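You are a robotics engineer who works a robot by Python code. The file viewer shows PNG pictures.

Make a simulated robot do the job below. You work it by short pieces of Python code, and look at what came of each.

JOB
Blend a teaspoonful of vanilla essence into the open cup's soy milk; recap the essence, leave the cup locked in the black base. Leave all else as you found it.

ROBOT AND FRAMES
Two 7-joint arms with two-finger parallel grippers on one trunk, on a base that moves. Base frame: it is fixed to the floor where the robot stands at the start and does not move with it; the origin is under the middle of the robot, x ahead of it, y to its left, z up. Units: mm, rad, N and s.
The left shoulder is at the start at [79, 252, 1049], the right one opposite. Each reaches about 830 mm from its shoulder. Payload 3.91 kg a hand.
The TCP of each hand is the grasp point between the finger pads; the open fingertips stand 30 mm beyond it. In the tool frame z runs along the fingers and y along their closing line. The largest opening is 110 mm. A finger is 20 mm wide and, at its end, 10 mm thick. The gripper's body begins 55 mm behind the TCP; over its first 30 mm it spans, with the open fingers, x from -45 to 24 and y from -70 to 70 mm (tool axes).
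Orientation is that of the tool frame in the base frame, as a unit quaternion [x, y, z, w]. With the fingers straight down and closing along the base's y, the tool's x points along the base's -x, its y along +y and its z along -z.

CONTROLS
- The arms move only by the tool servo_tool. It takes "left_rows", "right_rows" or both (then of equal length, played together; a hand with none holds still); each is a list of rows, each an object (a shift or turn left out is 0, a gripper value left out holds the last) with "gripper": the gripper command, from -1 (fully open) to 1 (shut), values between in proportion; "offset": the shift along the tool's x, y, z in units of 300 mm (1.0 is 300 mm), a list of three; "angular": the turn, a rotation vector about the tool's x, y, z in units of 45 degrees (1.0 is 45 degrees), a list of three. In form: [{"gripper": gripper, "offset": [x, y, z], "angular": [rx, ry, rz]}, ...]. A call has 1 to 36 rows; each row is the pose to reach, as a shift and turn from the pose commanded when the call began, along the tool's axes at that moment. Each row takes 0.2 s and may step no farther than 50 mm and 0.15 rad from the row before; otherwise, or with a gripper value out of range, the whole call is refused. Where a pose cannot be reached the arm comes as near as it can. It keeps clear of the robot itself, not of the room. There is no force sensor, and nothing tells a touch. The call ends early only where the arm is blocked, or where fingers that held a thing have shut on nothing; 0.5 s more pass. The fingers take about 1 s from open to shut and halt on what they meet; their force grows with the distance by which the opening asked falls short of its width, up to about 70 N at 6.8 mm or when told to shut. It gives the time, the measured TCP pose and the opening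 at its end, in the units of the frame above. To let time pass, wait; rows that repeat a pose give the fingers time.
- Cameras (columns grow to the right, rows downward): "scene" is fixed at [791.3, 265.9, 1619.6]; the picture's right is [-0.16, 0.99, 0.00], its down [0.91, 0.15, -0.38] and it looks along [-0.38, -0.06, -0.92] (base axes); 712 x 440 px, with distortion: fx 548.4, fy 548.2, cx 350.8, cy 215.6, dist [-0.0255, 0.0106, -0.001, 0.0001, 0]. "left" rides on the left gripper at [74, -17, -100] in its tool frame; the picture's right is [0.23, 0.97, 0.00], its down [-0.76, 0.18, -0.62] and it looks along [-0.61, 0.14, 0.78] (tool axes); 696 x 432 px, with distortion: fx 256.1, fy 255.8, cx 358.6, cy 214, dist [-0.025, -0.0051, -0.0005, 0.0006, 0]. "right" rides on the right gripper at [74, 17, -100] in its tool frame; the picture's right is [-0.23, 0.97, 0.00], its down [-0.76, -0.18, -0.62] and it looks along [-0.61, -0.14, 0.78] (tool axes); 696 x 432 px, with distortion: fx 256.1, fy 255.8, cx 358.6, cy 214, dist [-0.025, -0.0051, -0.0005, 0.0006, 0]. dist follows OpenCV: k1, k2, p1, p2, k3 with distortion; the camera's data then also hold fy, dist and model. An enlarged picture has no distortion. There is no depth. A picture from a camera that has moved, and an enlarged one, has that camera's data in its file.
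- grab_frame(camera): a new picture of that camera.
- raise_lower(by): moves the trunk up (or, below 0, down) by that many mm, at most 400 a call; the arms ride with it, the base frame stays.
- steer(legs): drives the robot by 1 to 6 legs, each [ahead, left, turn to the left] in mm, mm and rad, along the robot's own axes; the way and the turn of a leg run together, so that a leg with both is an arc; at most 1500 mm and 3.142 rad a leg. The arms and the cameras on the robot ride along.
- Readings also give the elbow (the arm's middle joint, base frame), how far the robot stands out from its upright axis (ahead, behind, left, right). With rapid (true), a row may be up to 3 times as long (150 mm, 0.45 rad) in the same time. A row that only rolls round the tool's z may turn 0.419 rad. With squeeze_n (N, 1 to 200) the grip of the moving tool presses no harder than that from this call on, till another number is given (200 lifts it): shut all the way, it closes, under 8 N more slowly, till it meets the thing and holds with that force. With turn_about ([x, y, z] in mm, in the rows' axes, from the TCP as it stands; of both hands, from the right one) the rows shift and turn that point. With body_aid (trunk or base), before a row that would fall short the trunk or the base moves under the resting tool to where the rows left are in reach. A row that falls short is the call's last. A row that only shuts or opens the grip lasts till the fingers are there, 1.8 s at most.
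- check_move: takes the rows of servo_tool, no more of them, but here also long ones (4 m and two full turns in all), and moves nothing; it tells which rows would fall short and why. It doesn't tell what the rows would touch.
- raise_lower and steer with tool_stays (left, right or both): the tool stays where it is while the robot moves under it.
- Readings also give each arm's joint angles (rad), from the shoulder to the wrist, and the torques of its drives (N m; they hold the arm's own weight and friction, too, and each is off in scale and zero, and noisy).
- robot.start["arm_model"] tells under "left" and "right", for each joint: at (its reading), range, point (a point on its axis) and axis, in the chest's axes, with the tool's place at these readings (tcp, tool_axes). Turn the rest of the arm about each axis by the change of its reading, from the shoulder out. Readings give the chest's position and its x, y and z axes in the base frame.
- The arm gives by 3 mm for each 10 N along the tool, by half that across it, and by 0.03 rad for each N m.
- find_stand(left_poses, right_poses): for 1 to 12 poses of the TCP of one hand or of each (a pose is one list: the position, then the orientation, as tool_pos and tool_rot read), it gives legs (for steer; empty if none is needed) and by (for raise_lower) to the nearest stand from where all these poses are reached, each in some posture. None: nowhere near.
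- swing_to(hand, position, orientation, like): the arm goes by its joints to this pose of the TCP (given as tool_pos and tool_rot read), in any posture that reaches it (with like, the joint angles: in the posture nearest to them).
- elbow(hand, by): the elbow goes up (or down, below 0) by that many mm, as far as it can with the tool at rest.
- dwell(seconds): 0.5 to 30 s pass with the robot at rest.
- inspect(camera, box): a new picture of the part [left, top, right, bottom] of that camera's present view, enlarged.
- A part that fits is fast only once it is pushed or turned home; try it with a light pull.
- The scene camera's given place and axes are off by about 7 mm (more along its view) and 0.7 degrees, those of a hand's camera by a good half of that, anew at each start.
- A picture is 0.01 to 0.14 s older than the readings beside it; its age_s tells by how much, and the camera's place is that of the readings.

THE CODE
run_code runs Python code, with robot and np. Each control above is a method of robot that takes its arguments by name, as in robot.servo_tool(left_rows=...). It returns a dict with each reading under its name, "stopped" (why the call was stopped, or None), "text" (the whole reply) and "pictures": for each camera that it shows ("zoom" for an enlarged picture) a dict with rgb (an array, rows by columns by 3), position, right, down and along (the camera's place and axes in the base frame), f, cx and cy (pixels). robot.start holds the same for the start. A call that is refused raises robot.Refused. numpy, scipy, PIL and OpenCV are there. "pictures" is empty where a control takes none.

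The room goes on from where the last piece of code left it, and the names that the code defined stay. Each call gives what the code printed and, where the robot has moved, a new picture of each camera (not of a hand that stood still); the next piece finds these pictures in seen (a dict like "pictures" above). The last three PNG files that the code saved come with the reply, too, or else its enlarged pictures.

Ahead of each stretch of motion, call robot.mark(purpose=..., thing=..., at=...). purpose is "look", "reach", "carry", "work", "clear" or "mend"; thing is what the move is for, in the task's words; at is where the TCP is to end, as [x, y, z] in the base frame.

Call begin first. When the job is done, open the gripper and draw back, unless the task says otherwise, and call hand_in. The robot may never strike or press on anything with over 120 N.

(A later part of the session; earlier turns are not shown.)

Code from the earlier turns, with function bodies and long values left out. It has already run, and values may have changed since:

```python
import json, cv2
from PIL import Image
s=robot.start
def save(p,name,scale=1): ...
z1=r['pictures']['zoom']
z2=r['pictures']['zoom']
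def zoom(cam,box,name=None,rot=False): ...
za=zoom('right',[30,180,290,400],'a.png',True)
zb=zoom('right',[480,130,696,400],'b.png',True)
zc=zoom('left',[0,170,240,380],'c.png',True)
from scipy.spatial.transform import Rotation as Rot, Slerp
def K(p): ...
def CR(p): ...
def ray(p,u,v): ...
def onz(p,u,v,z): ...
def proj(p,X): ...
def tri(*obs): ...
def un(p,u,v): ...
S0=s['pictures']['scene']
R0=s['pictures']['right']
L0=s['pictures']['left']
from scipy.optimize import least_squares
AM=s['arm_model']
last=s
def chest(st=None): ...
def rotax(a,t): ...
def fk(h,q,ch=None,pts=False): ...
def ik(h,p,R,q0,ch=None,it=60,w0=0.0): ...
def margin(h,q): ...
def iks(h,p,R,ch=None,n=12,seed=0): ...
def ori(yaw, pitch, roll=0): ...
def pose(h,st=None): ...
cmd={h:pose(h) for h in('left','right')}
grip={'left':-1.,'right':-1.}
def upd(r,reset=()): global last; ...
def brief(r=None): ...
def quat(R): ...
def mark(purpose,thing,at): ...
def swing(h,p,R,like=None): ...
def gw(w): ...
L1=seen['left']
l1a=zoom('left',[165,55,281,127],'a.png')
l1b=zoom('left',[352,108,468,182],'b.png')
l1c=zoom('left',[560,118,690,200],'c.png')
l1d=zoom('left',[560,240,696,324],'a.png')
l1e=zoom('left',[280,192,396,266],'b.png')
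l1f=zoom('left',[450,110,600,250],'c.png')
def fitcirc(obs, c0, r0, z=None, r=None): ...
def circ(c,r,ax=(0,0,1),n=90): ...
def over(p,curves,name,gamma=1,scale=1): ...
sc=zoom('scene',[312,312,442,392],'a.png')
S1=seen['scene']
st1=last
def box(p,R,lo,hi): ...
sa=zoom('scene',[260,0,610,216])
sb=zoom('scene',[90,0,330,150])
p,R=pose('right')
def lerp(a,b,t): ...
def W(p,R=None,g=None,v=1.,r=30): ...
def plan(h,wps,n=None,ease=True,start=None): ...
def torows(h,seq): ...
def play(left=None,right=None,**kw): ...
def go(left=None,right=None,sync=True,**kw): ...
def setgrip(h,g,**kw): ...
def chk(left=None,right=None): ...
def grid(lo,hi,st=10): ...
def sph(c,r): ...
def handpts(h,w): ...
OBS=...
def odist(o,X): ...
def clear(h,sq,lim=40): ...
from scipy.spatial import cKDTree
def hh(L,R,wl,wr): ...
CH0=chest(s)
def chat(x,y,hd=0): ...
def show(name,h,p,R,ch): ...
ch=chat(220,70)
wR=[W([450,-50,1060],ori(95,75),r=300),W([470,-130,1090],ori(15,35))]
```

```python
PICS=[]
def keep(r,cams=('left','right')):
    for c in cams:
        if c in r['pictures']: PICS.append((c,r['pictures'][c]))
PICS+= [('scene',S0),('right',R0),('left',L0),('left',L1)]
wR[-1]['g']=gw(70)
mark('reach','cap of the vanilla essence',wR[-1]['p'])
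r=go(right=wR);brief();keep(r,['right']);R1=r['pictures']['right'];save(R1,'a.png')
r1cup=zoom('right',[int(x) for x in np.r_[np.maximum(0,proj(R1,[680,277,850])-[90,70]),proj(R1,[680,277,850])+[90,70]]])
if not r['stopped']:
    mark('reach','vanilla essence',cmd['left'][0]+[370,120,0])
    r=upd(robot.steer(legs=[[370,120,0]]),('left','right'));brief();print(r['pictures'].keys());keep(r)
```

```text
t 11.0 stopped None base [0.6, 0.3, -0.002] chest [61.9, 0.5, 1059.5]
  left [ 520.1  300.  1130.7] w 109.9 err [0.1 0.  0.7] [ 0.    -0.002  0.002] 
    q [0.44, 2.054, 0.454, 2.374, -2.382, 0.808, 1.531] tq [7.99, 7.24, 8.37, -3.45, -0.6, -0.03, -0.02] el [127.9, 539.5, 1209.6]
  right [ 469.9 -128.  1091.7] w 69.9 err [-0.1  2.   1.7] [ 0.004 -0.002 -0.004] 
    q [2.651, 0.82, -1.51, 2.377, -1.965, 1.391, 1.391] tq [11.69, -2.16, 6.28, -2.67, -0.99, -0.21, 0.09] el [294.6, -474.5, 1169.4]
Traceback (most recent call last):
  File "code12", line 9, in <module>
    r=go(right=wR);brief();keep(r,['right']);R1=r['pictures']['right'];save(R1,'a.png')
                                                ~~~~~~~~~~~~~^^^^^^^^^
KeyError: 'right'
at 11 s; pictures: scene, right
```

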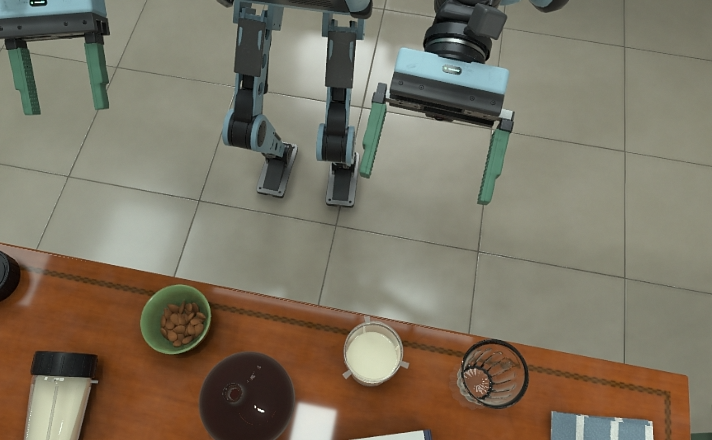

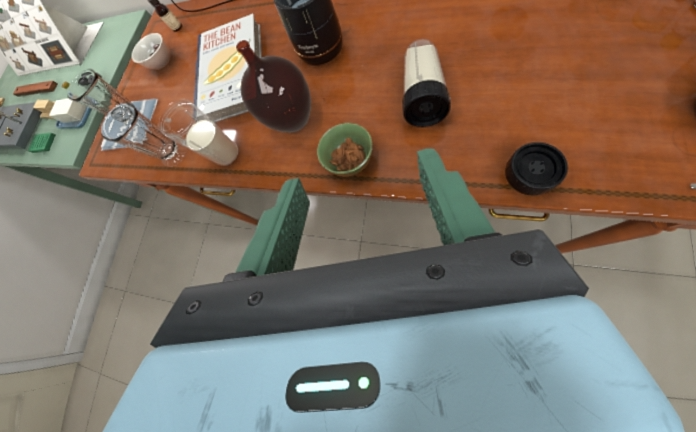

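```python
def zat(cam,X,half=58,name=None,pic=None,gamma=None):
    pic=pic or robot.grab_frame(camera=cam)['pictures'][cam];h,w=pic['rgb'].shape[:2]
    u,v=proj(pic,X);hv=half*h/w;u=np.clip(u,half,w-half);v=np.clip(v,hv,h-hv)
    z=zoom(cam,[int(u-half),int(v-hv),int(u+half),int(v+hv)]);z['cam']=cam
    if name: over(z,[],name,gamma or 1)
    return z
VIEWS={}
def snap(cam,name):
    full=robot.grab_frame(camera=cam)['pictures'][cam]
    bx=[[x,y,x+232,y+144] for x in(0,232,464) for y in(0,130)] if cam!='scene' else [[x,y,x+238,y+147] for x in(0,237,474) for y in(150,293)]
    VIEWS[name]=dict(cam=cam,full=full,tiles=[zoom(cam,b) for b in bx],st=last);return full
R1=snap('right','R1');snap('left','L1');snap('scene','S')
r1cup=zat('right',[680,277,860],70,'a.png');r1lid=zat('right',[635,-370,770],58,'b.png',gamma=.6)
mark('reach','vanilla essence',cmd['left'][0]+[370,120,0])
r=upd(robot.steer(legs=[[370,120,0]]),('left','right'));brief();print(r['stands out'])
```

```text
t 13.8 stopped None base [373.7, 121.6, -0.004] chest [438.1, 120.1, 1059.1]
  left [ 894.3  418.  1128.8] w 109.9 err [0. 0. 0.] [0. 0. 0.] 
    q [0.442, 2.051, 0.452, 2.375, -2.384, 0.81, 1.529] tq [7.53, 7.23, 8.48, -3.71, -0.64, 0.04, -0.01] el [503.1, 658.8, 1211.5]
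  right [ 845.2   -9.6 1089.9] w 69.9 err [0. 0. 0.] [0. 0. 0.] 
    q [2.649, 0.82, -1.51, 2.377, -1.965, 1.391, 1.391] tq [11.65, -1.85, 6.32, -3.09, -0.92, -0.28, 0.05] el [668.8, -358.4, 1171.0]
[557.0, 314.0, 620.0, 540.0]
at 14 s; pictures: scene, right, left, a.png, b.png
```

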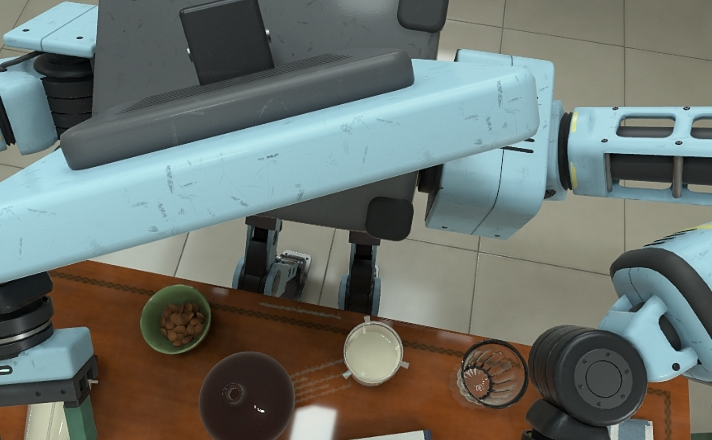

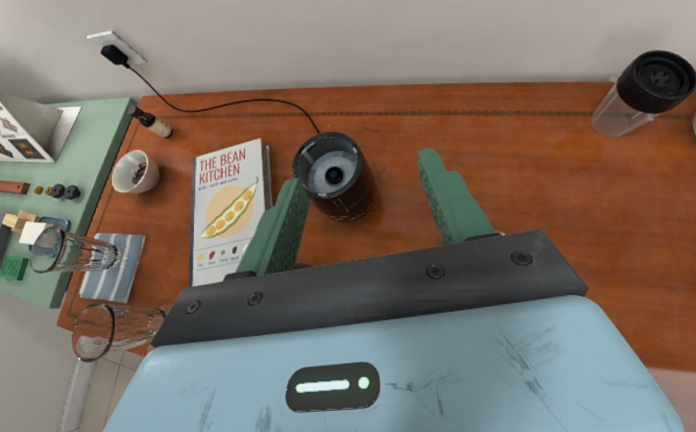

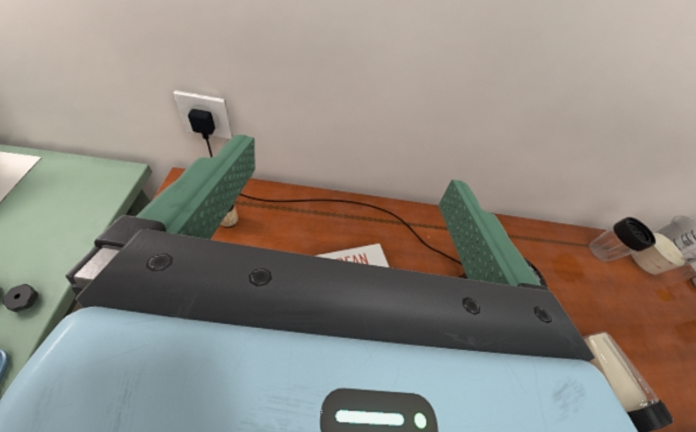

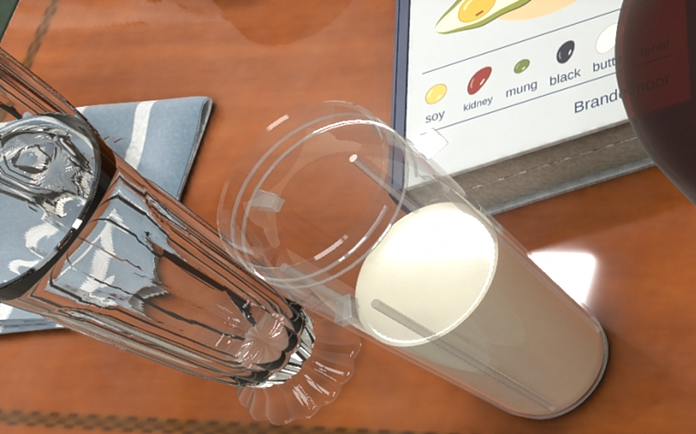

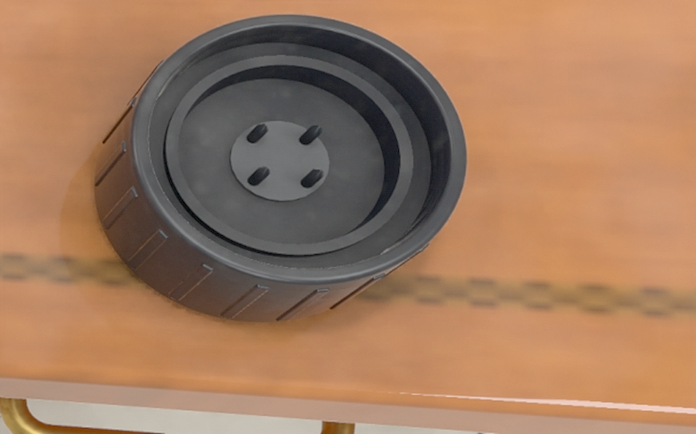

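```python
R2=snap('right','R2');L2=snap('left','L2')
r2base=zat('right',[980,93,870],66,'a.png',gamma=.55)
r2bot=zat('right',[1130,598,800],58,'b.png',gamma=.8)
l2s=zoom('left',[140,80,270,160],'c.png')
```

```text
at 14 s; pictures: a.png, b.png, c.png
```

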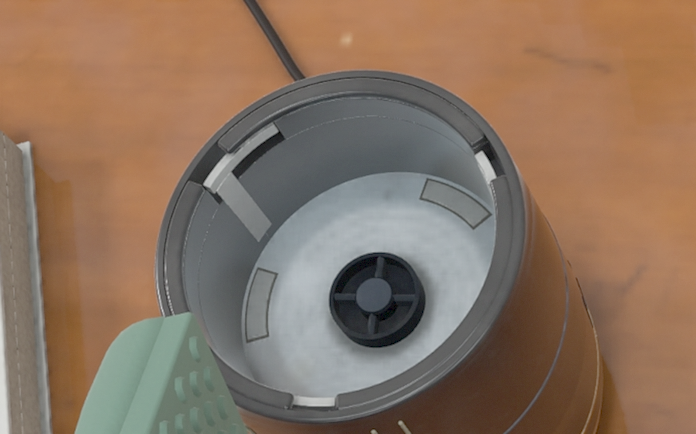

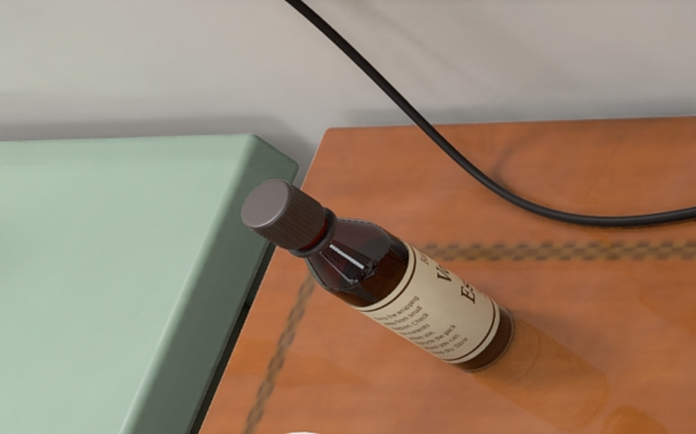

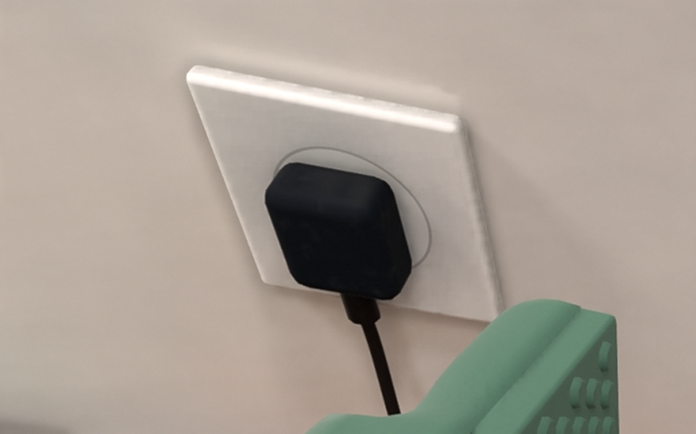

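```python
VIEWS['R0']=dict(cam='right',full=R0,tiles=[za,zb],st=s);VIEWS['L0']=dict(cam='left',full=L0,tiles=[zc],st=s)
def projf(p,X):
    c=(X-p['position'])@CR(p);ok=c[...,2]>1;z=np.where(ok,c[...,2],1);x=c[...,0]/z;y=c[...,1]/z;r2=x*x+y*y
    if 'dist' in p:
        k1,k2,p1,p2,k3=p['dist'];f=1+k1*r2+k2*r2*r2;ok&=r2<3.6
        x,y=x*f+2*p1*x*y+p2*(r2+2*x*x),y*f+p1*(r2+2*y*y)+2*p2*x*y
    return np.where(ok,p['f']*x+p['cx'],-99),np.where(ok,p.get('fy',p['f'])*y+p['cy'],-99)
def ortho(pics,z,xr,yr,res):
    xs=np.arange(xr[1],xr[0],-res);ys=np.arange(yr[1],yr[0],-res);X=np.stack(np.broadcast_arrays(xs[:,None],ys[None,:],float(z)),-1)
    out=np.zeros(X.shape,np.uint8)
    for p in pics:
        u,v=projf(p,X);h,w=p['rgb'].shape[:2];m=(u>1)&(u<w-2)&(v>1)&(v<h-2)
        out[m]=cv2.remap(np.asarray(p['rgb'],np.uint8),u.astype(np.float32),v.astype(np.float32),cv2.INTER_LINEAR)[m]
    return out
sift=cv2.SIFT_create(nfeatures=6000,contrastThreshold=0.015);FE={}
PL={'t':(765,(560,1280),(-780,1150),0.8),'f':(0,(-300,1200),(-1200,1400),2.0)}
def feats(n):
    V=VIEWS[n]
    for k,(z,xr,yr,res) in PL.items():
        if (n,k) in FE: continue
        o=ortho([V['full']]+V['tiles'],z,xr,yr,res);g=cv2.createCLAHE(2,(8,8)).apply(cv2.cvtColor(o,cv2.COLOR_RGB2GRAY))
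        kp,d=sift.detectAndCompute(g,cv2.erode((o.sum(2)>0).astype(np.uint8),np.ones((15,15))))
        ok=[i for i,a in enumerate(kp) if a.size<22]
        FE[n,k]=(np.array([[xr[1]-kp[i].pt[1]*res,yr[1]-kp[i].pt[0]*res,z] for i in ok]),None if not ok else d[ok],np.array([kp[i].angle for i in ok]))
MT={}
def matchall():
    ns=list(VIEWS)
    for n in ns: feats(n)
    for i,a in enumerate(ns):
        for b in ns[:i]:
            if (a,b) in MT: continue
            o=[]
            for k in PL:
                A,B=FE[a,k],FE[b,k]
                if A[1] is None or B[1] is None or len(B[1])<2: continue
                for m,m2 in cv2.BFMatcher().knnMatch(A[1],B[1],k=2):
                    Xa,Xb=A[0][m.queryIdx],B[0][m.trainIdx]
                    if m.distance<.72*m2.distance and np.linalg.norm(Xa-Xb)<60 and abs((A[2][m.queryIdx]-B[2][m.trainIdx]+180)%360-180)<15: o.append((Xa,Xb))
            MT[a,b]=np.array(o)
    print({a+'-'+b:len(v) for (a,b),v in MT.items() if len(v)})
import time;t0=time.time();matchall();print(time.time()-t0)
CAL={c:np.zeros(6) for c in('scene','left','right')};VC={}
def ba():
    ns=list(VIEWS);cams=list(CAL);dat=[]
    for (a,b),m in MT.items():
        if len(m)<4: continue
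        rr=[]
        for n,X in((a,m[:,0]),(b,m[:,1])):
            p=VIEWS[n]['full'];c=(X-p['position'])@CR(p);rr.append(c/np.linalg.norm(c,axis=1)[:,None])
        dat.append([a,b,*rr,m[:,0,2],np.ones(len(m),bool),np.full(len(m),-1)])
    base={n:(np.array(VIEWS[n]['full']['position']),CR(VIEWS[n]['full'])) for n in ns}
    sig=np.r_[[7,7,10,.012,.012,.012],[4,4,4,.007,.007,.007]*2,[.5,.5,.5,.0015,.0015,.0015]*len(ns),30,30]
    def ev(x):
        x=x*sig;P={}
        for i,n in enumerate(ns):
            k=cams.index(VIEWS[n]['cam']);d=x[6*k:6*k+6]+x[18+6*i:24+6*i];o,R=base[n];P[n]=(o+R@d[:3],R@Rot.from_rotvec(d[3:]).as_matrix())
        out=[]
        for a,b,ra,rb,*_ in dat:
            (oa,Ra),(ob,Rb)=P[a],P[b];da=ra@Ra.T;db=rb@Rb.T;nn=np.cross(da,db);sn=np.linalg.norm(nn,axis=1);w=ob-oa
            ta=(np.cross(w,db)*nn).sum(1)/sn**2;tb=(np.cross(w,da)*nn).sum(1)/sn**2;X=(oa+da*ta[:,None]+ob+db*tb[:,None])/2;sc_=np.hypot(ta,tb)*.001
            out.append((nn@w/sn/sc_,X,sc_/sn))
        return out,np.array([0,750+x[-2],780+x[-1]])
    def res(x):
        o,zs=ev(x);r=[]
        for d,(e,X,sz) in zip(dat,o):
            r.append(e[d[5]]);m=d[5]&(d[6]>=0);r.append((X[m,2]-zs[d[6][m]])/sz[m])
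        r=np.concatenate(r);return np.r_[np.sign(r)*np.sqrt(2*np.log1p(r*r/2)),x]
    x=np.zeros(len(sig))
    for it,(te,tz) in enumerate(((30,0),(6,8),(3,5),(2.5,4))):
        o,zs=ev(x)
        for d,(e,X,sz) in zip(dat,o):
            d[5]=abs(e)<te;k=abs(X[:,2:3]-zs).argmin(1);d[6]=np.where(abs(X[:,2]-zs[k])<np.where(k==0,5,1.5)*tz,k,-1)
        f=least_squares(res,x,diff_step=None);x=f.x
    sd=np.sqrt(np.diag(np.linalg.inv(f.jac.T@f.jac)))*sig;xx=x*sig
    for k,c in enumerate(cams): CAL[c]=xx[6*k:6*k+6];print(c,CAL[c][:3],CAL[c][3:]*1000,'sd',sd[6*k:6*k+3],sd[6*k+3:6*k+6]*1000)
    for i,n in enumerate(ns): VC[tuple(np.round(base[n][0],1))]=xx[18+6*i:24+6*i]
    print('planes',ev(x)[1],sd[-2:],'n',sum(d[5].sum() for d in dat),[sum(((d[6]==k)&d[5]).sum() for d in dat) for k in range(3)],'rms',np.sqrt(np.mean(f.fun**2)),'view max',abs(x[18:-2]).max())
ba()
```

```text
{'L1-R1': 216, 'S-R1': 35, 'S-L1': 18, 'R2-R1': 193, 'R2-L1': 223, 'R2-S': 1, 'L2-R1': 18, 'L2-L1': 86, 'L2-R2': 97, 'R0-R1': 86, 'R0-L1': 17, 'R0-S': 14, 'R0-R2': 1, 'R0-L2': 1, 'L0-R1': 13, 'L0-L1': 5, 'L0-S': 17, 'L0-R2': 3, 'L0-R0': 30}
16.875225067138672
scene [-1.106  1.25   2.678] [ 4.535 -1.799 -5.561] sd [2.589 4.887 2.105] [5.81  2.979 1.869]
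left [1.781 1.036 1.86 ] [-1.018  0.372  0.858] sd [0.606 0.538 2.121] [1.132 0.972 1.241]
right [-0.124 -0.349 -7.784] [  0.253 -10.511   8.47 ] sd [0.546 0.597 2.074] [1.005 0.909 1.261]
planes [  0.    759.606 792.53 ] [1.751 1.729] n 1013 [np.int64(9), np.int64(522), np.int64(441)] rms 0.30783895824281815 view max 1.4134413678121203
at 14 s; pictures: none, as the robot has not moved
```

```python
SCR={'left':[(160,263),(260,277),(471,306),(543,314)],'right':[(193,307),(255,298),(435,272),(522,258)]}
tl=[];SZ={}
for c in SCR:
    for i,(u,v) in enumerate(SCR[c]):
        z=zoom(c,[u-58,v-36,u+58,v+36]);SZ[c,i]=z;tl.append((255*(z['rgb'][117:317,248:448]/255.)**.5).astype(np.uint8))
row3=[]
SS=[(286,172),(327,180),(430,202),(473,211)]
for u,v in SS: row3.append(cv2.resize((255*(sa['rgb'][v-10:v+10,u-10:u+10]/255.)**.6).astype(np.uint8),(200,200),interpolation=cv2.INTER_CUBIC))
Image.fromarray(np.vstack([np.hstack(tl[:4]),np.hstack(tl[4:]),np.hstack(row3)])).save('a.png')
```

```text
at 14 s; pictures: a.png
```

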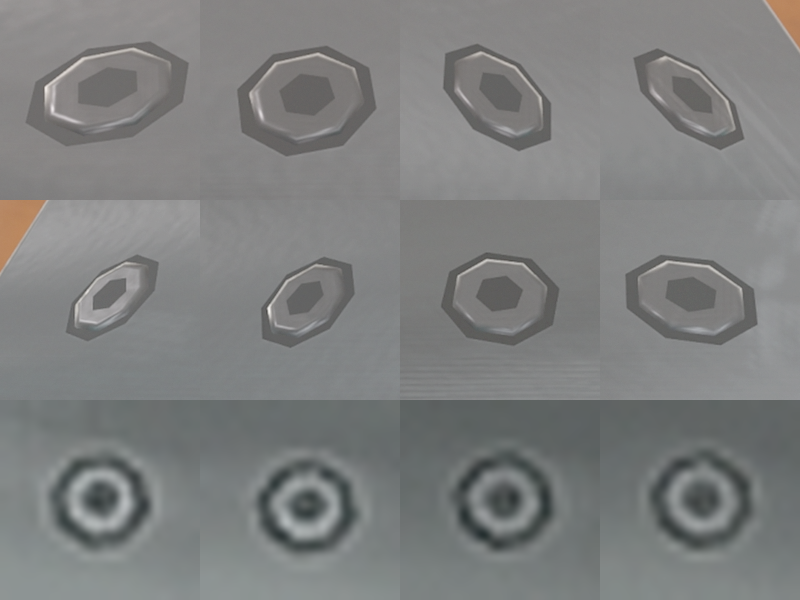

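```python
MNT={}
for c in('left','right'):
    ts=[];rs=[]
    for n,V in VIEWS.items():
        if V['cam']==c:
            p,R=pose(c,V['st']);ts.append(R.T@(V['full']['position']-p));rs.append(R.T@CR(V['full']))
    print(c,np.array(ts));MNT[c]=(np.median(ts,0),Rot.from_matrix(rs).mean().as_matrix());print(MNT[c][1])
SP={'left':[(107,87),(107,94),(100.5,92),(92,95)],'right':[(109,93),(105,97),(99,93),(90,93)]}
SR={c:[CR(SZ[c,i]).T@ray(SZ[c,i],248+u,117+v)[1] for i,(u,v) in enumerate(SP[c])] for c in SP}
SRs=[CR(sa).T@ray(sa,u-10+(a+.5)/10-.5,v-10+(b+.5)/10-.5)[1] for (u,v),(a,b) in zip(SS,[(100,99),(107,105),(104,99),(101,98)])]
def ba():
    ns=list(VIEWS);cams=list(CAL);dat=[]
    for (a,b),m in MT.items():
        if len(m)<4: continue
        rr=[]
        for n,X in((a,m[:,0]),(b,m[:,1])):
            p=VIEWS[n]['full'];c=(X-p['position'])@CR(p);rr.append(c/np.linalg.norm(c,axis=1)[:,None])
        dat.append([a,b,*rr,m[:,0,2],np.ones(len(m),bool),np.full(len(m),-1)])
    base={n:(np.array(VIEWS[n]['full']['position']),CR(VIEWS[n]['full'])) for n in ns}
    sig=np.r_[[6,6,10,.01,.01,.01],[3,3,5,.006,.006,.006]*2,[.6,.6,.6,.0015,.0015,.0015]*len(ns),1.5,10,10,10,30,30]
    pl,Rl=pose('left',st1)
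    def ev(x):
        x=x*sig;P={}
        for i,n in enumerate(ns):
            k=cams.index(VIEWS[n]['cam']);d=x[6*k:6*k+6]+x[18+6*i:24+6*i]*(k>0);o,R=base[n];P[n]=(o+R@d[:3],R@Rot.from_rotvec(d[3:]).as_matrix())
        out=[]
        for a,b,ra,rb,*_ in dat:
            (oa,Ra),(ob,Rb)=P[a],P[b];da=ra@Ra.T;db=rb@Rb.T;nn=np.cross(da,db);sn=np.linalg.norm(nn,axis=1);w=ob-oa
            ta=(np.cross(w,db)*nn).sum(1)/sn**2;tb=(np.cross(w,da)*nn).sum(1)/sn**2;X=(oa+da*ta[:,None]+ob+db*tb[:,None])/2;sc_=np.hypot(ta,tb)*.0007
            out.append((nn@w/sn/sc_,X,sc_/sn))
        return out,np.array([0,750+x[-2],780+x[-1]])
    def scr(x):
        x=x*sig;xs,y1,y2,zs=x[-6:-2]+[23,45,25,-66];X=np.array([[xs,y,zs] for y in(-y1,-y2,y2,y1)]);r=[]
        for k,c in enumerate(cams):
            o,R=MNT[c] if k else base['S'];d=x[6*k:6*k+6];o=o+R@d[:3];R=R@Rot.from_rotvec(d[3:]).as_matrix()
            Y=((X if k else pl+X[::-1]@Rl.T)-o)@R;D=np.array(SR[c] if k else SRs);e=Y[:,:2]/Y[:,2:]-D[:,:2]/D[:,2:]
            r+=[e.ravel()/.001] if k else [(e-e.mean(0)).ravel()/.0003,e.mean(0)/.0015]
        return np.concatenate(r)
    def res(x):
        o,zs=ev(x);r=[]
        for d,(e,X,sz) in zip(dat,o):
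            r.append(e[d[5]]);m=d[5]&(d[6]>=0);r.append((X[m,2]-zs[d[6][m]])/sz[m])
        r=np.concatenate(r);return np.r_[np.sign(r)*np.sqrt(2*np.log1p(r*r/2)),scr(x),x]
    x=np.zeros(len(sig));x[-2:]=.3
    for it,(te,tz) in enumerate(((40,0),(6,8),(3,5),(2.5,4))):
        o,zs=ev(x)
        for d,(e,X,sz) in zip(dat,o):
            d[5]=abs(e)<te;k=abs(X[:,2:3]-zs).argmin(1);d[6]=np.where(abs(X[:,2]-zs[k])<np.where(k==0,5,1.)*tz,k,-1)
        f=least_squares(res,x);x=f.x
    sd=np.sqrt(np.diag(np.linalg.inv(f.jac.T@f.jac)))*sig;xx=x*sig
    for k,c in enumerate(cams): CAL[c]=xx[6*k:6*k+6];print(c,CAL[c][:3],CAL[c][3:]*1000,'sd',sd[6*k:6*k+3],sd[6*k+3:6*k+6]*1000)
    for i,n in enumerate(ns):
        if VIEWS[n]['cam']!='scene': VC[tuple(np.round(base[n][0],1))]=xx[18+6*i:24+6*i]
    print('planes',ev(x)[1],sd[-2:],'screws',xx[-6:-2]+[23,45,25,-66],abs(scr(x)).max(),'rms',np.sqrt(np.mean(f.fun**2)),'view max',abs(x[18:-6]).max())
VC.clear();ba()
def C(p,cam=None):
    cam=cam or p['cam']
    if p.get('cal'): p=p['raw']
    d=CAL[cam]+VC.get(tuple(np.round(p['position'],1)),0);R=CR(p);q=dict(p);q['position']=p['position']+R@d[:3];R=R@Rot.from_rotvec(d[3:]).as_matrix()
    q['right'],q['down'],q['along']=R.T;q['cal']=1;q['raw']=p;q['cam']=cam;return q
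for p in(S0,S1,z1,z2,sc,sa,sb):p['cam']='scene'
for p in(R0,R1,R2,za,zb):p['cam']='right'
for p in(L0,L1,L2,zc,l1a,l1b,l1c,l1d,l1e,l1f):p['cam']='left'
print('cap top',tri((C(l1a),308,107),(C(r2bot),264,203)))
print('cup rim',fitcirc([(C(sc),[(335,57),(420,80),(478,145),(494,220),(470,305),(410,365),(335,382),(250,358),(195,300),(175,220),(198,140),(255,80)]),(C(l1e),[(210,140),(230,75),(280,35),(340,25),(410,45),(465,90),(487,150),(465,215),(410,255),(350,265),(290,250),(235,205)])],[660,290,870],40))
print('base top',fitcirc([(C(r2base),[(360,71),(280,90),(210,142),(168,215),(156,275),(260,410),(330,421),(420,392),(490,330),(525,250),(518,175),(480,115),(420,79)]),(C(l1b),[(268,65),(285,42),(345,28),(420,48),(480,88),(511,140),(490,183),(430,194),(350,176),(290,125)])],[980,93,890],52))
print('lid top',fitcirc([(C(r1lid),[(290,14),(380,33),(445,90),(467,155),(445,225),(385,270),(310,281),(220,258),(155,200),(132,125),(160,60),(220,24)]),(C(l1d),[(88,145),(115,119),(160,133),(205,170),(240,235),(215,271),(160,252),(110,200)])],[625,-360,790],42))
```

```text
left [[  72.754  -16.48   -99.208]
 [  75.35   -16.213  -98.452]
 [  74.2    -17.002 -100.766]]
[[ 0.229 -0.761 -0.607]
 [ 0.973  0.179  0.143]
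 [-0.    -0.623  0.782]]
right [[  72.191   19.892  -99.824]
 [  72.873   17.598 -100.297]
 [  72.3     19.499  -99.261]]
[[-0.227 -0.761 -0.607]
 [ 0.974 -0.178 -0.141]
 [-0.001 -0.623  0.782]]
scene [0.502 6.118 2.455] [ 9.912 -2.843 -4.875] sd [1.411 2.875 1.427] [3.247 1.54  0.723]
left [0.958 1.911 2.69 ] [-0.835  0.591  1.774] sd [0.199 0.39  1.424] [1.017 0.851 0.662]
right [-1.804 -0.447 -7.206] [  0.573 -10.692   9.476] sd [0.207 0.383 1.43 ] [0.932 0.847 0.724]
planes [  0.    759.847 780.698] [1.193 1.798] screws [ 22.739  45.902  25.188 -63.648] 1.9297063413441 rms 0.4269966701946172 view max 2.9142336676718266
cap top (array([1109.906,  588.482,  855.805]), [0.9, 0.9])
cup rim (array([678.524, 275.448, 898.138,  38.024]), 0.86)
base top (array([962.374,  91.173, 898.295,  52.642]), 0.93)
lid top (array([ 643.103, -342.123,  801.49 ,   40.901]), 0.83)
at 14 s; pictures: none, as the robot has not moved
```

```python
def sor(c,prof,pic,ax=(0,0,1)):
    # silhouette lines of a body of revolution, prof=[(h,r),...]
    ax=np.array(ax,float);c=np.array(c,float);v=np.cross(c-pic['position'],ax);v/=np.linalg.norm(v)
    return [np.array([c+ax*h+sg*v*r for h,r in prof]) for sg in(-1,1)]
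ZT=760
print('foot',fitcirc([(C(l1a),[(320,311),(335,321),(355,325),(375,322),(392,310)]),(C(r2bot),[(462,368),(480,371),(500,357),(513,335),(511,315)])],[1110,588,760],17))
B0=np.array([1110,588.5,ZT])
for p,n in((C(l1a),'a.png'),(C(r2bot),'b.png')):
    over(p,[circ(B0+[0,0,h],r) for h,r in((1,17),(60,17),(76,11.5),(81,12),(96,12))],n)
print('dates',fitcirc([(C(l1a),[(62,372),(90,330),(150,301),(230,294),(300,312),(345,345),(354,375)])],[975,604,810],58,z=810))
print('dates',tri((C(L1),197,117),(C(R2),129,171)))
bk=np.array([onz(C(L1),u,v,792) for u,v in[(268,122),(331,122),(360,200),(284,209)]]);print(bk,bk.mean(0))
print('vase top',tri((C(l1b),487,342),(C(z1),466,343),(C(R1),243,45)))
OBS.update({'cup':('c',678.5,275.5,50,899),'bottle':('c',1110,588.5,17,856),'base':('c',962,91,54,899),'table':('b',915,0,0,320,760,760),'lid':('c',643,-342,43,802),'dates':('c',972,603,60,814),'book':('b',*bk.mean(0)[:2],np.radians(16),143,86,794),'cup2':('b',800,-155,np.radians(5),90,50,855),'blue':('c',800,-690,60,822),'almond':('c',666,-18,55,812)})
RB=ori(60,22);zb_=RB[:,2];G=B0+[0,0,38];pG=G-10*zb_
pre=pG-75*np.array([.5,.866,0])+[0,0,35]
wL=[W([985,470,990],ori(40,22),r=200),W(pre,RB,gw(60))]
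chk(left=wL+[W(pG)])
```

```text
foot (array([1109.662,  587.04 ,  762.095,   16.518]), 0.32)
dates (array([981.455, 596.64 , 810.   ,  50.883]), 0.47)
dates (array([982.684, 601.454, 808.185]), [1.3, 1.3])
[[1026.469  448.639  792.   ]
 [1073.1    286.871  792.   ]
 [ 803.765  211.466  792.   ]
 [ 756.437  369.839  792.   ]] [914.943 329.204 792.   ]
vase top (array([762.193, 120.293, 954.303]), [1.1, 1.5, 1.1])
left 13 rows: left hand would fall short: row 13 (row 13: joint 1, 2 at its end (1 is at the shoulder); short by 17.0 mm and 0.0 rad; another posture of the arm reaches the last pose; with body_aid the robot looks for a place from which the rows are in reach) | clear {'dates': 9, 'bottle': 12, 'book': 22, 'table': 20}
at 14 s; pictures: scene, a.png, b.png
```

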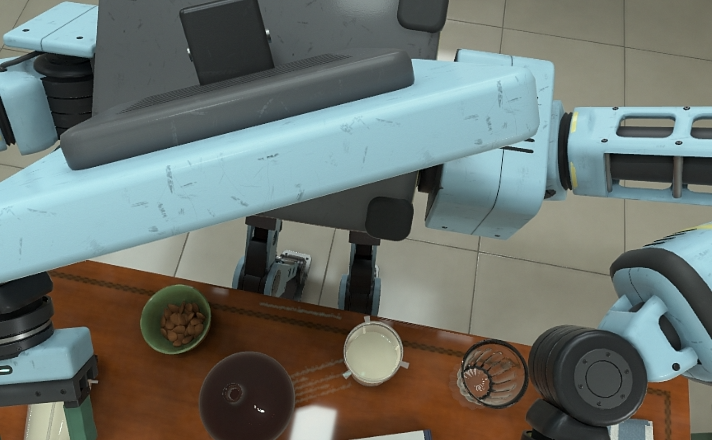

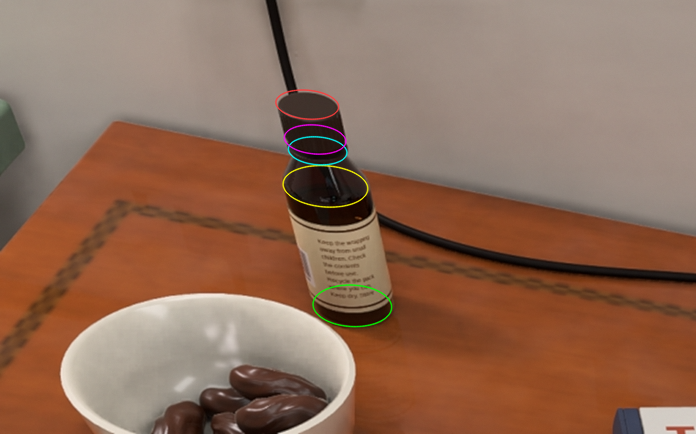

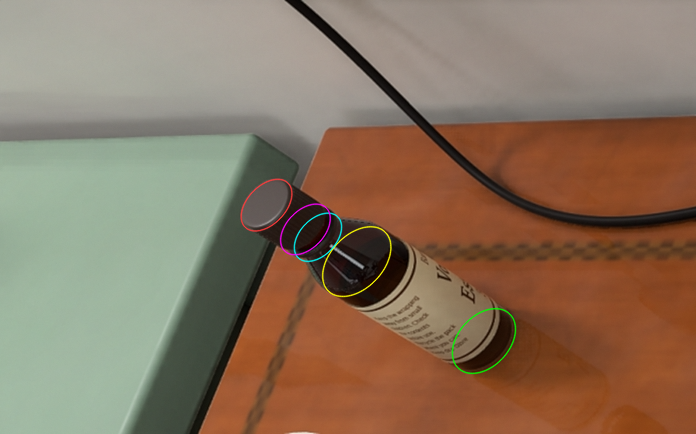

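```python
OBS['dates']=('c',982,600,54,812)
def ike(h,p,R,q0,ez,ch=None):
    rg=np.array(AM[h]['range'])
    def f(q):
        pp,RR,P,_=fk(h,q,ch,True);return np.r_[pp-p,300*Rot.from_matrix(R@RR.T).as_rotvec(),0.05*(P[3][2]-ez)]
    o=least_squares(f,np.clip(q0,rg[:,0]+.02,rg[:,1]-.02),bounds=(rg[:,0]+.01,rg[:,1]-.01));return o.x,round(np.linalg.norm(o.fun[:6]),1),fk(h,o.x,ch,True)[2][3].round()
RB=ori(62,22);pG=G-10*RB[:,2];hd=np.array([np.cos(np.radians(62)),np.sin(np.radians(62)),0]);pre=pG-65*hd+[0,0,60]
qa=[1.8,.5,-1.2,1,-.2,-1.3,-1.7]
for ez in(960,1000,1040):
    print(ike('left',pre,RB,qa,ez),ike('left',pG,RB,qa,ez))
qpre=ike('left',pre,RB,qa,1020)[0];q0=np.array(last['left_joint angles'])
sq=[(*fk('left',q0+(qpre-q0)*t),-1) for t in np.linspace(0,1,11)];print(np.array([x[0] for x in sq]),clear('left',sq),clear('left',[(pG,RB,gw(60))]))
# bottle frame in tool: foot, axis
def pourpose(M,az,tilt,psi,phi=22,hg=38,off=10,H=93):
    R=ori(az+90-psi,phi);p=np.array([0,0,hg-H])-off*R[:,2]
    T=rotax([-np.sin(np.radians(az)),np.cos(np.radians(az)),0],np.radians(tilt));return np.array(M)+T@p,T@R
ch=chat(220,70,0.1)
for az,psi in((-110,20),(-110,45),(-80,30),(-80,50),(-50,60),(-130,10)):
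    q=np.array([1.2,1,-1,2.3,0,-1,-1.6]);print(az,psi)
    for t in(0,40,75,110):
        q,e,el=ike('left',*pourpose([678,275,945],az,t,psi),q,1000,ch);print('   ',t,q,e,el)
```

```text
(array([ 1.82 ,  0.598, -1.367,  1.283,  0.136, -1.713, -1.444]), np.float64(0.0), array([734., 534., 960.])) (array([ 1.849,  0.55 , -1.573,  0.956,  0.237, -1.412, -1.336]), np.float64(0.0), array([742., 519., 960.]))
(array([ 1.991,  0.606, -1.666,  1.283,  0.348, -1.676, -1.295]), np.float64(0.0), array([ 743.,  536., 1000.])) (array([ 2.028,  0.517, -1.985,  0.956,  0.521, -1.349, -1.175]), np.float64(0.0), array([ 755.,  512., 1000.]))
(array([ 2.159,  0.571, -1.965,  1.283,  0.555, -1.609, -1.155]), np.float64(0.0), array([ 751.,  528., 1040.])) (array([ 2.195,  0.405, -2.442,  0.956,  0.849, -1.222, -1.012]), np.float64(0.0), array([ 770.,  484., 1040.]))
[[ 896.857  418.902 1128.972]
 [ 904.409  456.771 1104.364]
 [ 915.869  480.033 1097.827]
 [ 936.917  506.781 1100.928]
 [ 968.461  542.24  1094.727]
 [1008.428  575.585 1064.469]
 [1050.277  591.293 1010.087]
 [1083.549  583.431  945.137]
 [1099.168  560.393  888.514]
 [1094.915  537.168  857.049]
 [1075.131  522.922  861.746]] {'glass2': 37, 'dates': 17, 'bottle': -5} {'dates': 8, 'bottle': 12, 'book': 26, 'table': 20}
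-110 20
    0 [ 1.736  1.259 -1.452  2.418  0.444 -0.462 -2.216] 0.0 [ 363.  647. 1000.]
    40 [ 1.768  1.2   -1.358  2.496  0.471 -0.954 -2.782] 0.0 [ 382.  641. 1000.]
    75 [ 2.226  1.058 -1.819  2.503  0.28  -1.276 -2.992] 15.5 [ 433.  622. 1056.]
    110 [ 2.667  0.676 -2.376  2.503  0.119 -1.626 -2.992] 23.2 [ 500.  545. 1165.]
-110 45
    0 [ 1.74   1.239 -1.383  2.157 -1.005  0.424 -0.861] 0.0 [ 369.  645. 1000.]
    40 [ 1.746  1.169 -1.128  2.288 -1.857  0.967 -0.396] 0.0 [ 391.  638. 1000.]
    75 [ 1.846  0.986 -1.125  2.402 -2.238  1.524 -0.45 ] 0.0 [ 447.  610. 1000.]
    110 [ 1.952  0.763 -1.317  2.468 -2.66   1.997 -0.681] 0.1 [ 508.  563. 1006.]
-80 30
    0 [ 1.889  1.107 -1.668  2.503  0.064 -0.968 -1.715] 12.9 [ 413.  629. 1001.]
    40 [ 1.903  0.947 -1.427  2.503  0.518 -1.547 -2.449] 18.2 [ 460.  602. 1000.]
    75 [ 2.169  0.753 -1.631  2.503  0.638 -1.997 -2.716] 0.9 [ 514.  560. 1053.]
    110 [ 2.72   0.345 -2.19   2.401  0.997 -1.997 -2.678] 0.6 [ 542.  446. 1208.]
-80 50
    0 [ 1.736  1.259 -1.452  2.418  0.444 -0.462 -2.216] 0.0 [ 363.  647. 1000.]
    40 [ 1.812  1.083 -1.189  2.46   0.94  -1.31  -2.832] 0.0 [ 418.  626. 1000.]
    75 [ 2.077  0.798 -1.348  2.386  0.999 -1.928 -2.992] 0.2 [ 503.  571. 1038.]
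    110 [ 2.642  0.439 -1.98   2.247  1.258 -1.997 -2.967] 0.5 [ 541.  473. 1187.]
-50 60
    0 [ 1.889  1.107 -1.668  2.503  0.064 -0.968 -1.715] 12.9 [ 413.  629. 1001.]
    40 [ 1.887  0.906 -1.231  2.482  0.939 -1.677 -2.346] 0.0 [ 470.  595. 1000.]
    75 [ 2.293  0.656 -1.534  2.222  1.408 -1.997 -2.45 ] 0.3 [ 533.  535. 1091.]
    110 [ 2.707  0.278 -2.072  1.909  1.829 -1.997 -2.712] 0.5 [ 550.  423. 1210.]
-130 10
    0 [ 1.707  1.273 -1.391  2.323  1.069 -0.304 -2.88 ] 0.0 [ 358.  649. 1000.]
    40 [ 1.706  1.264 -1.348  2.395  0.493 -0.567 -2.955] 0.0 [ 361.  648. 1000.]
    75 [ 2.105  1.239 -1.802  2.457 -0.018 -0.765 -2.992] 0.2 [ 378.  646. 1036.]
    110 [ 2.64   1.035 -2.478  2.492 -0.489 -1.079 -2.992] 0.5 [ 419.  622. 1116.]
at 14 s; pictures: none, as the robot has not moved
```

```python
pre=pG-115*hd+[0,0,125]
qpre,e,el=ike('left',pre,RB,qa,1030);print(qpre,e,el)
sq=[(*fk('left',q0+(qpre-q0)*t),-1) for t in np.linspace(0,1,21)];c=clear('left',sq,80);print(c)
if e<1 and min(c.values())>40:
    mark('reach','vanilla essence',pre)
    r=swing('left',pre,RB,like=qpre);brief()
    L3=snap('left','L3');l3b=zat('left',B0+[0,0,50],70)
    over(C(l3b),[circ(B0+[0,0,h],r) for h,r in((1,17),(60,17),(76,11.5),(81,12),(96,12))],'a.png',.7)
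```

```text
[ 2.092  0.603 -1.636  1.456  0.405 -1.872 -1.329] 0.0 [ 747.  535. 1030.]
{'glass2': 78, 'dates': 77, 'bottle': 45}
t 18.6 stopped None base [374.0, 121.7, -0.004] chest [438.2, 120.1, 1058.6]
  left [1052.2  479.2  926.5] w 109.9 err [ 0.542  0.426 -0.246] [ 0.004  0.    -0.002] 
    q [2.068, 0.602, -1.597, 1.452, 0.372, -1.878, -1.354] tq [18.83, 1.7, 9.73, 0.27, -0.84, -0.01, 0.05] el [746.9, 536.6, 1023.2]
  right [ 845.2   -9.6 1090. ] w 69.9 err [0.  0.  0.1] [0. 0. 0.] 
    q [2.653, 0.82, -1.51, 2.377, -1.963, 1.391, 1.389] tq [12.13, -1.65, 6.55, -3.16, -0.88, -0.26, 0.06] el [666.6, -355.8, 1170.7]
at 19 s; pictures: scene, left, a.png
```

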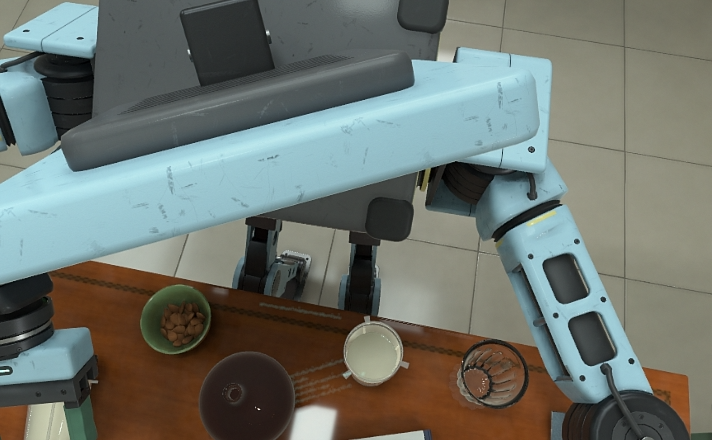

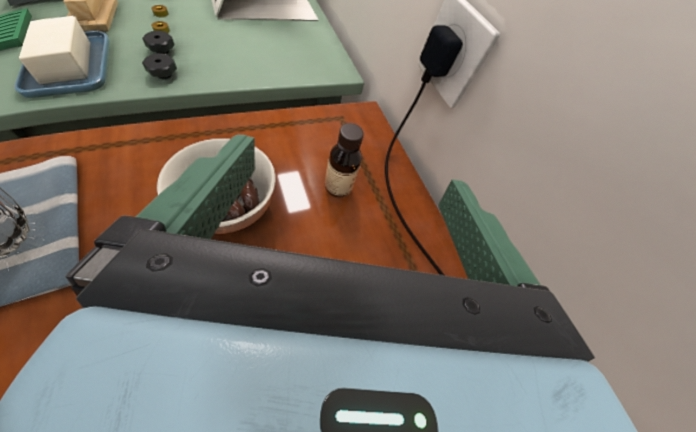

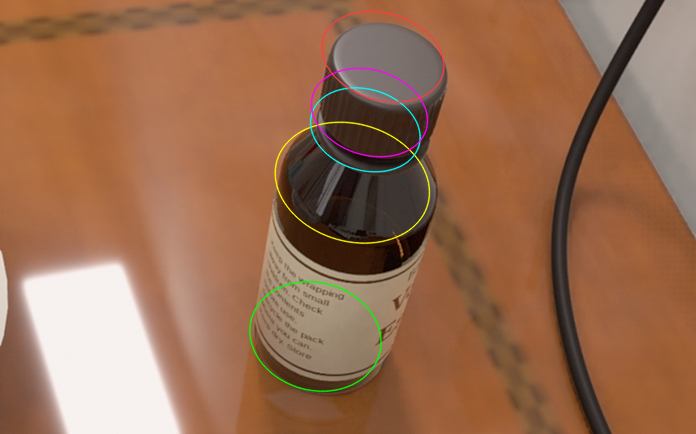

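```python
print('dates',fitcirc([(C(L3,'left'),[(158,185),(170,157),(200,140),(262,151),(275,178),(268,207),(240,228)]),(C(l1a),[(62,372),(90,330),(150,301),(230,294),(300,312),(345,345),(354,375)])],[975,604,810],55))
B0=np.array([1111,587.5,ZT]);G=B0+[0,0,38];pG=G-9*RB[:,2]
wL=[W(pG-45*hd+[0,0,25],RB,gw(58),v=.7,r=40),W(pG,v=.4)]
chk(left=wL)
```

```text
dates (array([983.769, 597.991, 806.166,  53.561]), 1.7)
left 9 rows: every row is in reach | clear {'dates': 9, 'bottle': 10, 'book': 23, 'table': 20}
at 19 s; pictures: scene
```

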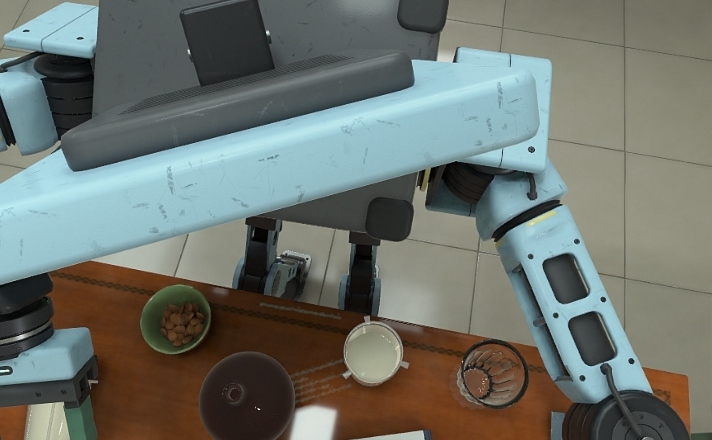

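```python
mark('reach','vanilla essence',pG)
r=go(left=wL);brief()
L4=robot.grab_frame(camera='left')['pictures']['left']
def botc(c,ax=np.array([0,0,1.])): return [circ(c+ax*h,r,ax) for h,r in((1,17),(60,17),(76,11.5),(81,12),(95,12))]
over(C(L4,'left'),botc(B0),'a.png',.7,1.5)
```

```text
t 20.8 stopped None base [374.0, 121.7, -0.004] chest [438.2, 120.1, 1058.6]
  left [1108.3  580.1  802.4] w 59.0 err [ 1.218 -0.032  1.029] [-0.     0.002  0.004] 
    q [1.873, 0.536, -1.621, 0.927, 0.274, -1.396, -1.323] tq [20.18, 2.49, 7.05, 0.54, -0.78, -0.09, 0.0] el [747.1, 516.9, 964.0]
  right [ 845.2   -9.6 1090. ] w 69.9 err [0.  0.  0.1] [0. 0. 0.] 
    q [2.653, 0.82, -1.51, 2.377, -1.963, 1.391, 1.391] tq [11.64, -1.74, 6.38, -2.99, -0.93, -0.29, 0.06] el [666.6, -355.8, 1170.7]
at 21 s; pictures: scene, left, a.png
```

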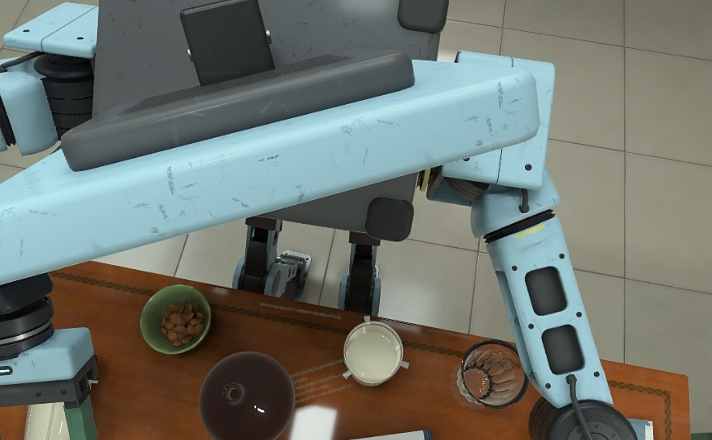

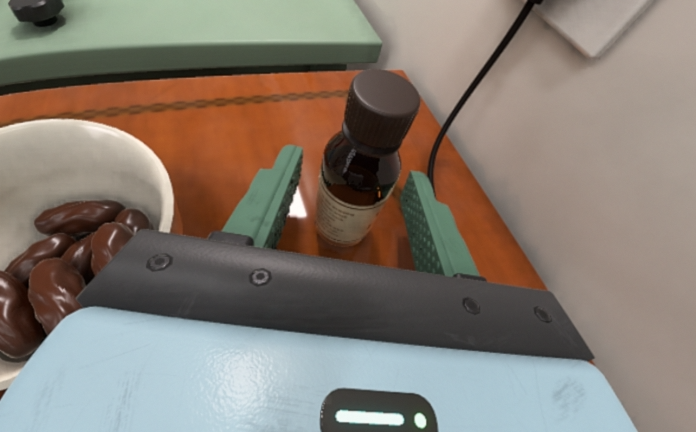

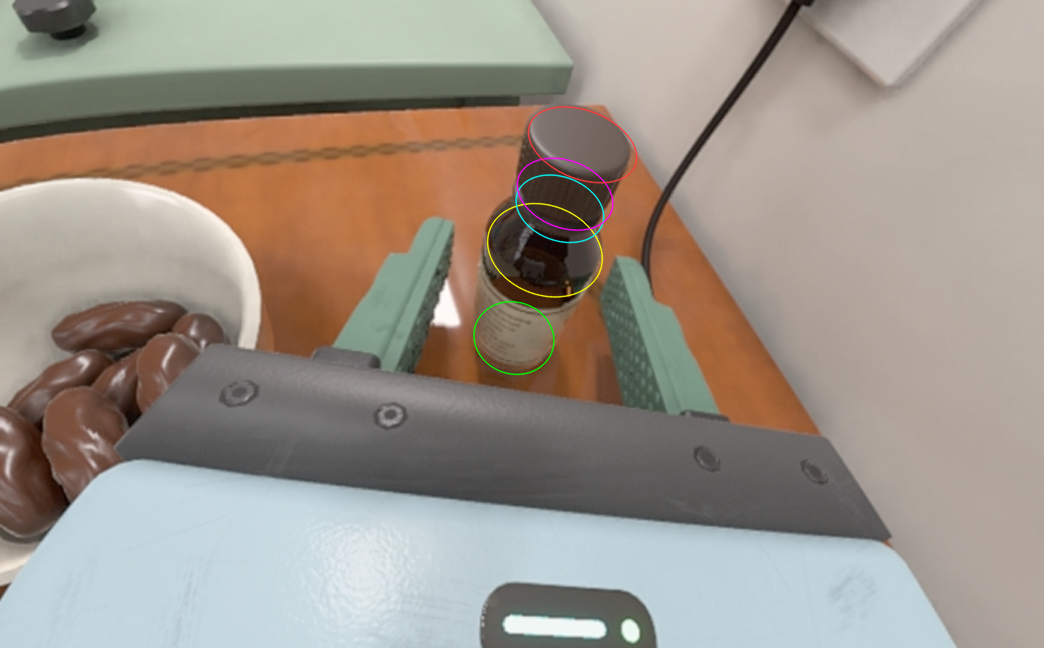

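```python
r=setgrip('left',1,squeeze_n=70);brief()
HOME_B=(cmd['left'][0].copy(),cmd['left'][1].copy());ST_B=last
print('spoon end',tri((C(l1d),449,254),un(C(za),398,293)),'tip',tri((C(l1d),620,240),un(C(za),485,268)))
PARK=np.array([642,140,ZT])
tests=[('uncapL','left',PARK+[0,0,38]-9*ori(-25,22)[:,2],ori(-25,22),[1.2,1,-1,2.3,0,-1,-1.6]),
('uncapR','right',PARK+[0,0,112],ori(60,90),[2.2,0,-1.5,1.6,-1.4,1.4,0]),
('spoon','right',np.array([655,-580,790]),ori(-90,75),[1.3,1.4,-1,1.3,-1.8,1.3,1.4]),
('spcup','right',np.array([655,195,965]),ori(70,75),[2.2,0,-1.5,1.6,-1.4,1.4,0]),
('pour0','left',*pourpose([672,272,950],30,0,30+180),[1.5,1.2,-1,2.3,0,-1,-1.6]),
('cup','left',np.array([678,275,820]),ori(-15,0),[.6,1,-.8,2.3,-.9,-.7,-1.4]),
('lid','right',np.array([678,275,935]),ori(60,90),[2.2,0,-1.5,1.2,-1.4,1.4,0]),
('base','left',np.array([962,91,960]),ori(-55,0,180),[1.9,.4,-1.4,1.1,0,.1,1.3])]
def pourpose(M,az,tilt,psi,phi=22,hg=38,off=9,H=93):
    R=ori(az-90+psi,phi);p=np.array([0,0,hg-H])-off*R[:,2]
    T=rotax([-np.sin(np.radians(az)),np.cos(np.radians(az)),0],np.radians(tilt));return np.array(M)+T@p,T@R
tests[4]=('pour0','left',*pourpose([672,272,950],10,30,30),[1.5,1.2,-1,2.3,0,-1,-1.6])
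tests.append(('pour1','left',*pourpose([672,272,950],10,105,30),[1.8,1,-1.5,2,-1,1,1]))
for st_ in((200,70,0),(200,110,0),(220,130,0),(200,80,.15),(180,100,.15),(210,110,.15),(190,80,.3),(200,120,.3)):
    ch=chat(*st_);o=[]
    for n,h,p,R,q in tests:
        q,e=ik(h,p,R,q,ch,it=70,w0=.4);o.append(f'{n}:{margin(h,q):.2f}' if e<2 else f'{n}:X{e:.0f}')
    print(st_,' '.join(o))
```

```text
t 21.5 stopped None base [374.0, 121.7, -0.004] chest [438.1, 120.1, 1058.6]
  left [1108.2  580.1  802.5] w 33.1 err [ 1.118 -0.032  1.129] [-0.002  0.002  0.002] 
    q [1.873, 0.536, -1.621, 0.927, 0.274, -1.396, -1.323] tq [20.66, 2.33, 7.27, 0.28, -0.71, -0.16, 0.02] el [747.1, 516.9, 964.0]
  right [ 845.1   -9.7 1090. ] w 69.9 err [-0.1 -0.1  0.1] [0. 0. 0.] 
    q [2.651, 0.82, -1.51, 2.377, -1.963, 1.389, 1.391] tq [11.62, -1.7, 6.26, -3.04, -0.92, -0.27, 0.05] el [666.6, -355.8, 1170.7]
spoon end (array([ 630.048, -575.221,  770.311]), [3.5, 3.5]) tip (array([ 645.307, -730.892,  769.045]), [5.6, 5.6])
(200, 70, 0) uncapL:0.10 uncapR:0.45 spoon:0.56 spcup:0.41 pour0:0.08 cup:0.20 lid:X32 base:0.76 pour1:0.62
(200, 110, 0) uncapL:0.16 uncapR:0.50 spoon:0.59 spcup:0.53 pour0:0.17 cup:0.21 lid:0.11 base:0.67 pour1:0.59
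(220, 130, 0) uncapL:0.15 uncapR:0.50 spoon:0.62 spcup:0.57 pour0:0.09 cup:0.18 lid:0.20 base:0.69 pour1:0.49
(200, 80, 0.15) uncapL:0.22 uncapR:0.49 spoon:0.58 spcup:0.56 pour0:0.10 cup:0.31 lid:0.24 base:0.39 pour1:0.64
(180, 100, 0.15) uncapL:0.30 uncapR:0.48 spoon:0.74 spcup:0.55 pour0:0.14 cup:0.37 lid:0.29 base:X9 pour1:0.64
(210, 110, 0.15) uncapL:0.24 uncapR:0.48 spoon:0.59 spcup:0.54 pour0:0.25 cup:0.29 lid:0.35 base:0.37 pour1:0.70
(190, 80, 0.3) uncapL:0.36 uncapR:0.46 spoon:0.48 spcup:0.52 pour0:0.03 cup:0.45 lid:0.41 base:X49 pour1:0.56
(200, 120, 0.3) uncapL:0.39 uncapR:0.43 spoon:0.53 spcup:0.49 pour0:0.18 cup:0.44 lid:0.41 base:X57 pour1:0.65
at 22 s; pictures: scene, left
```

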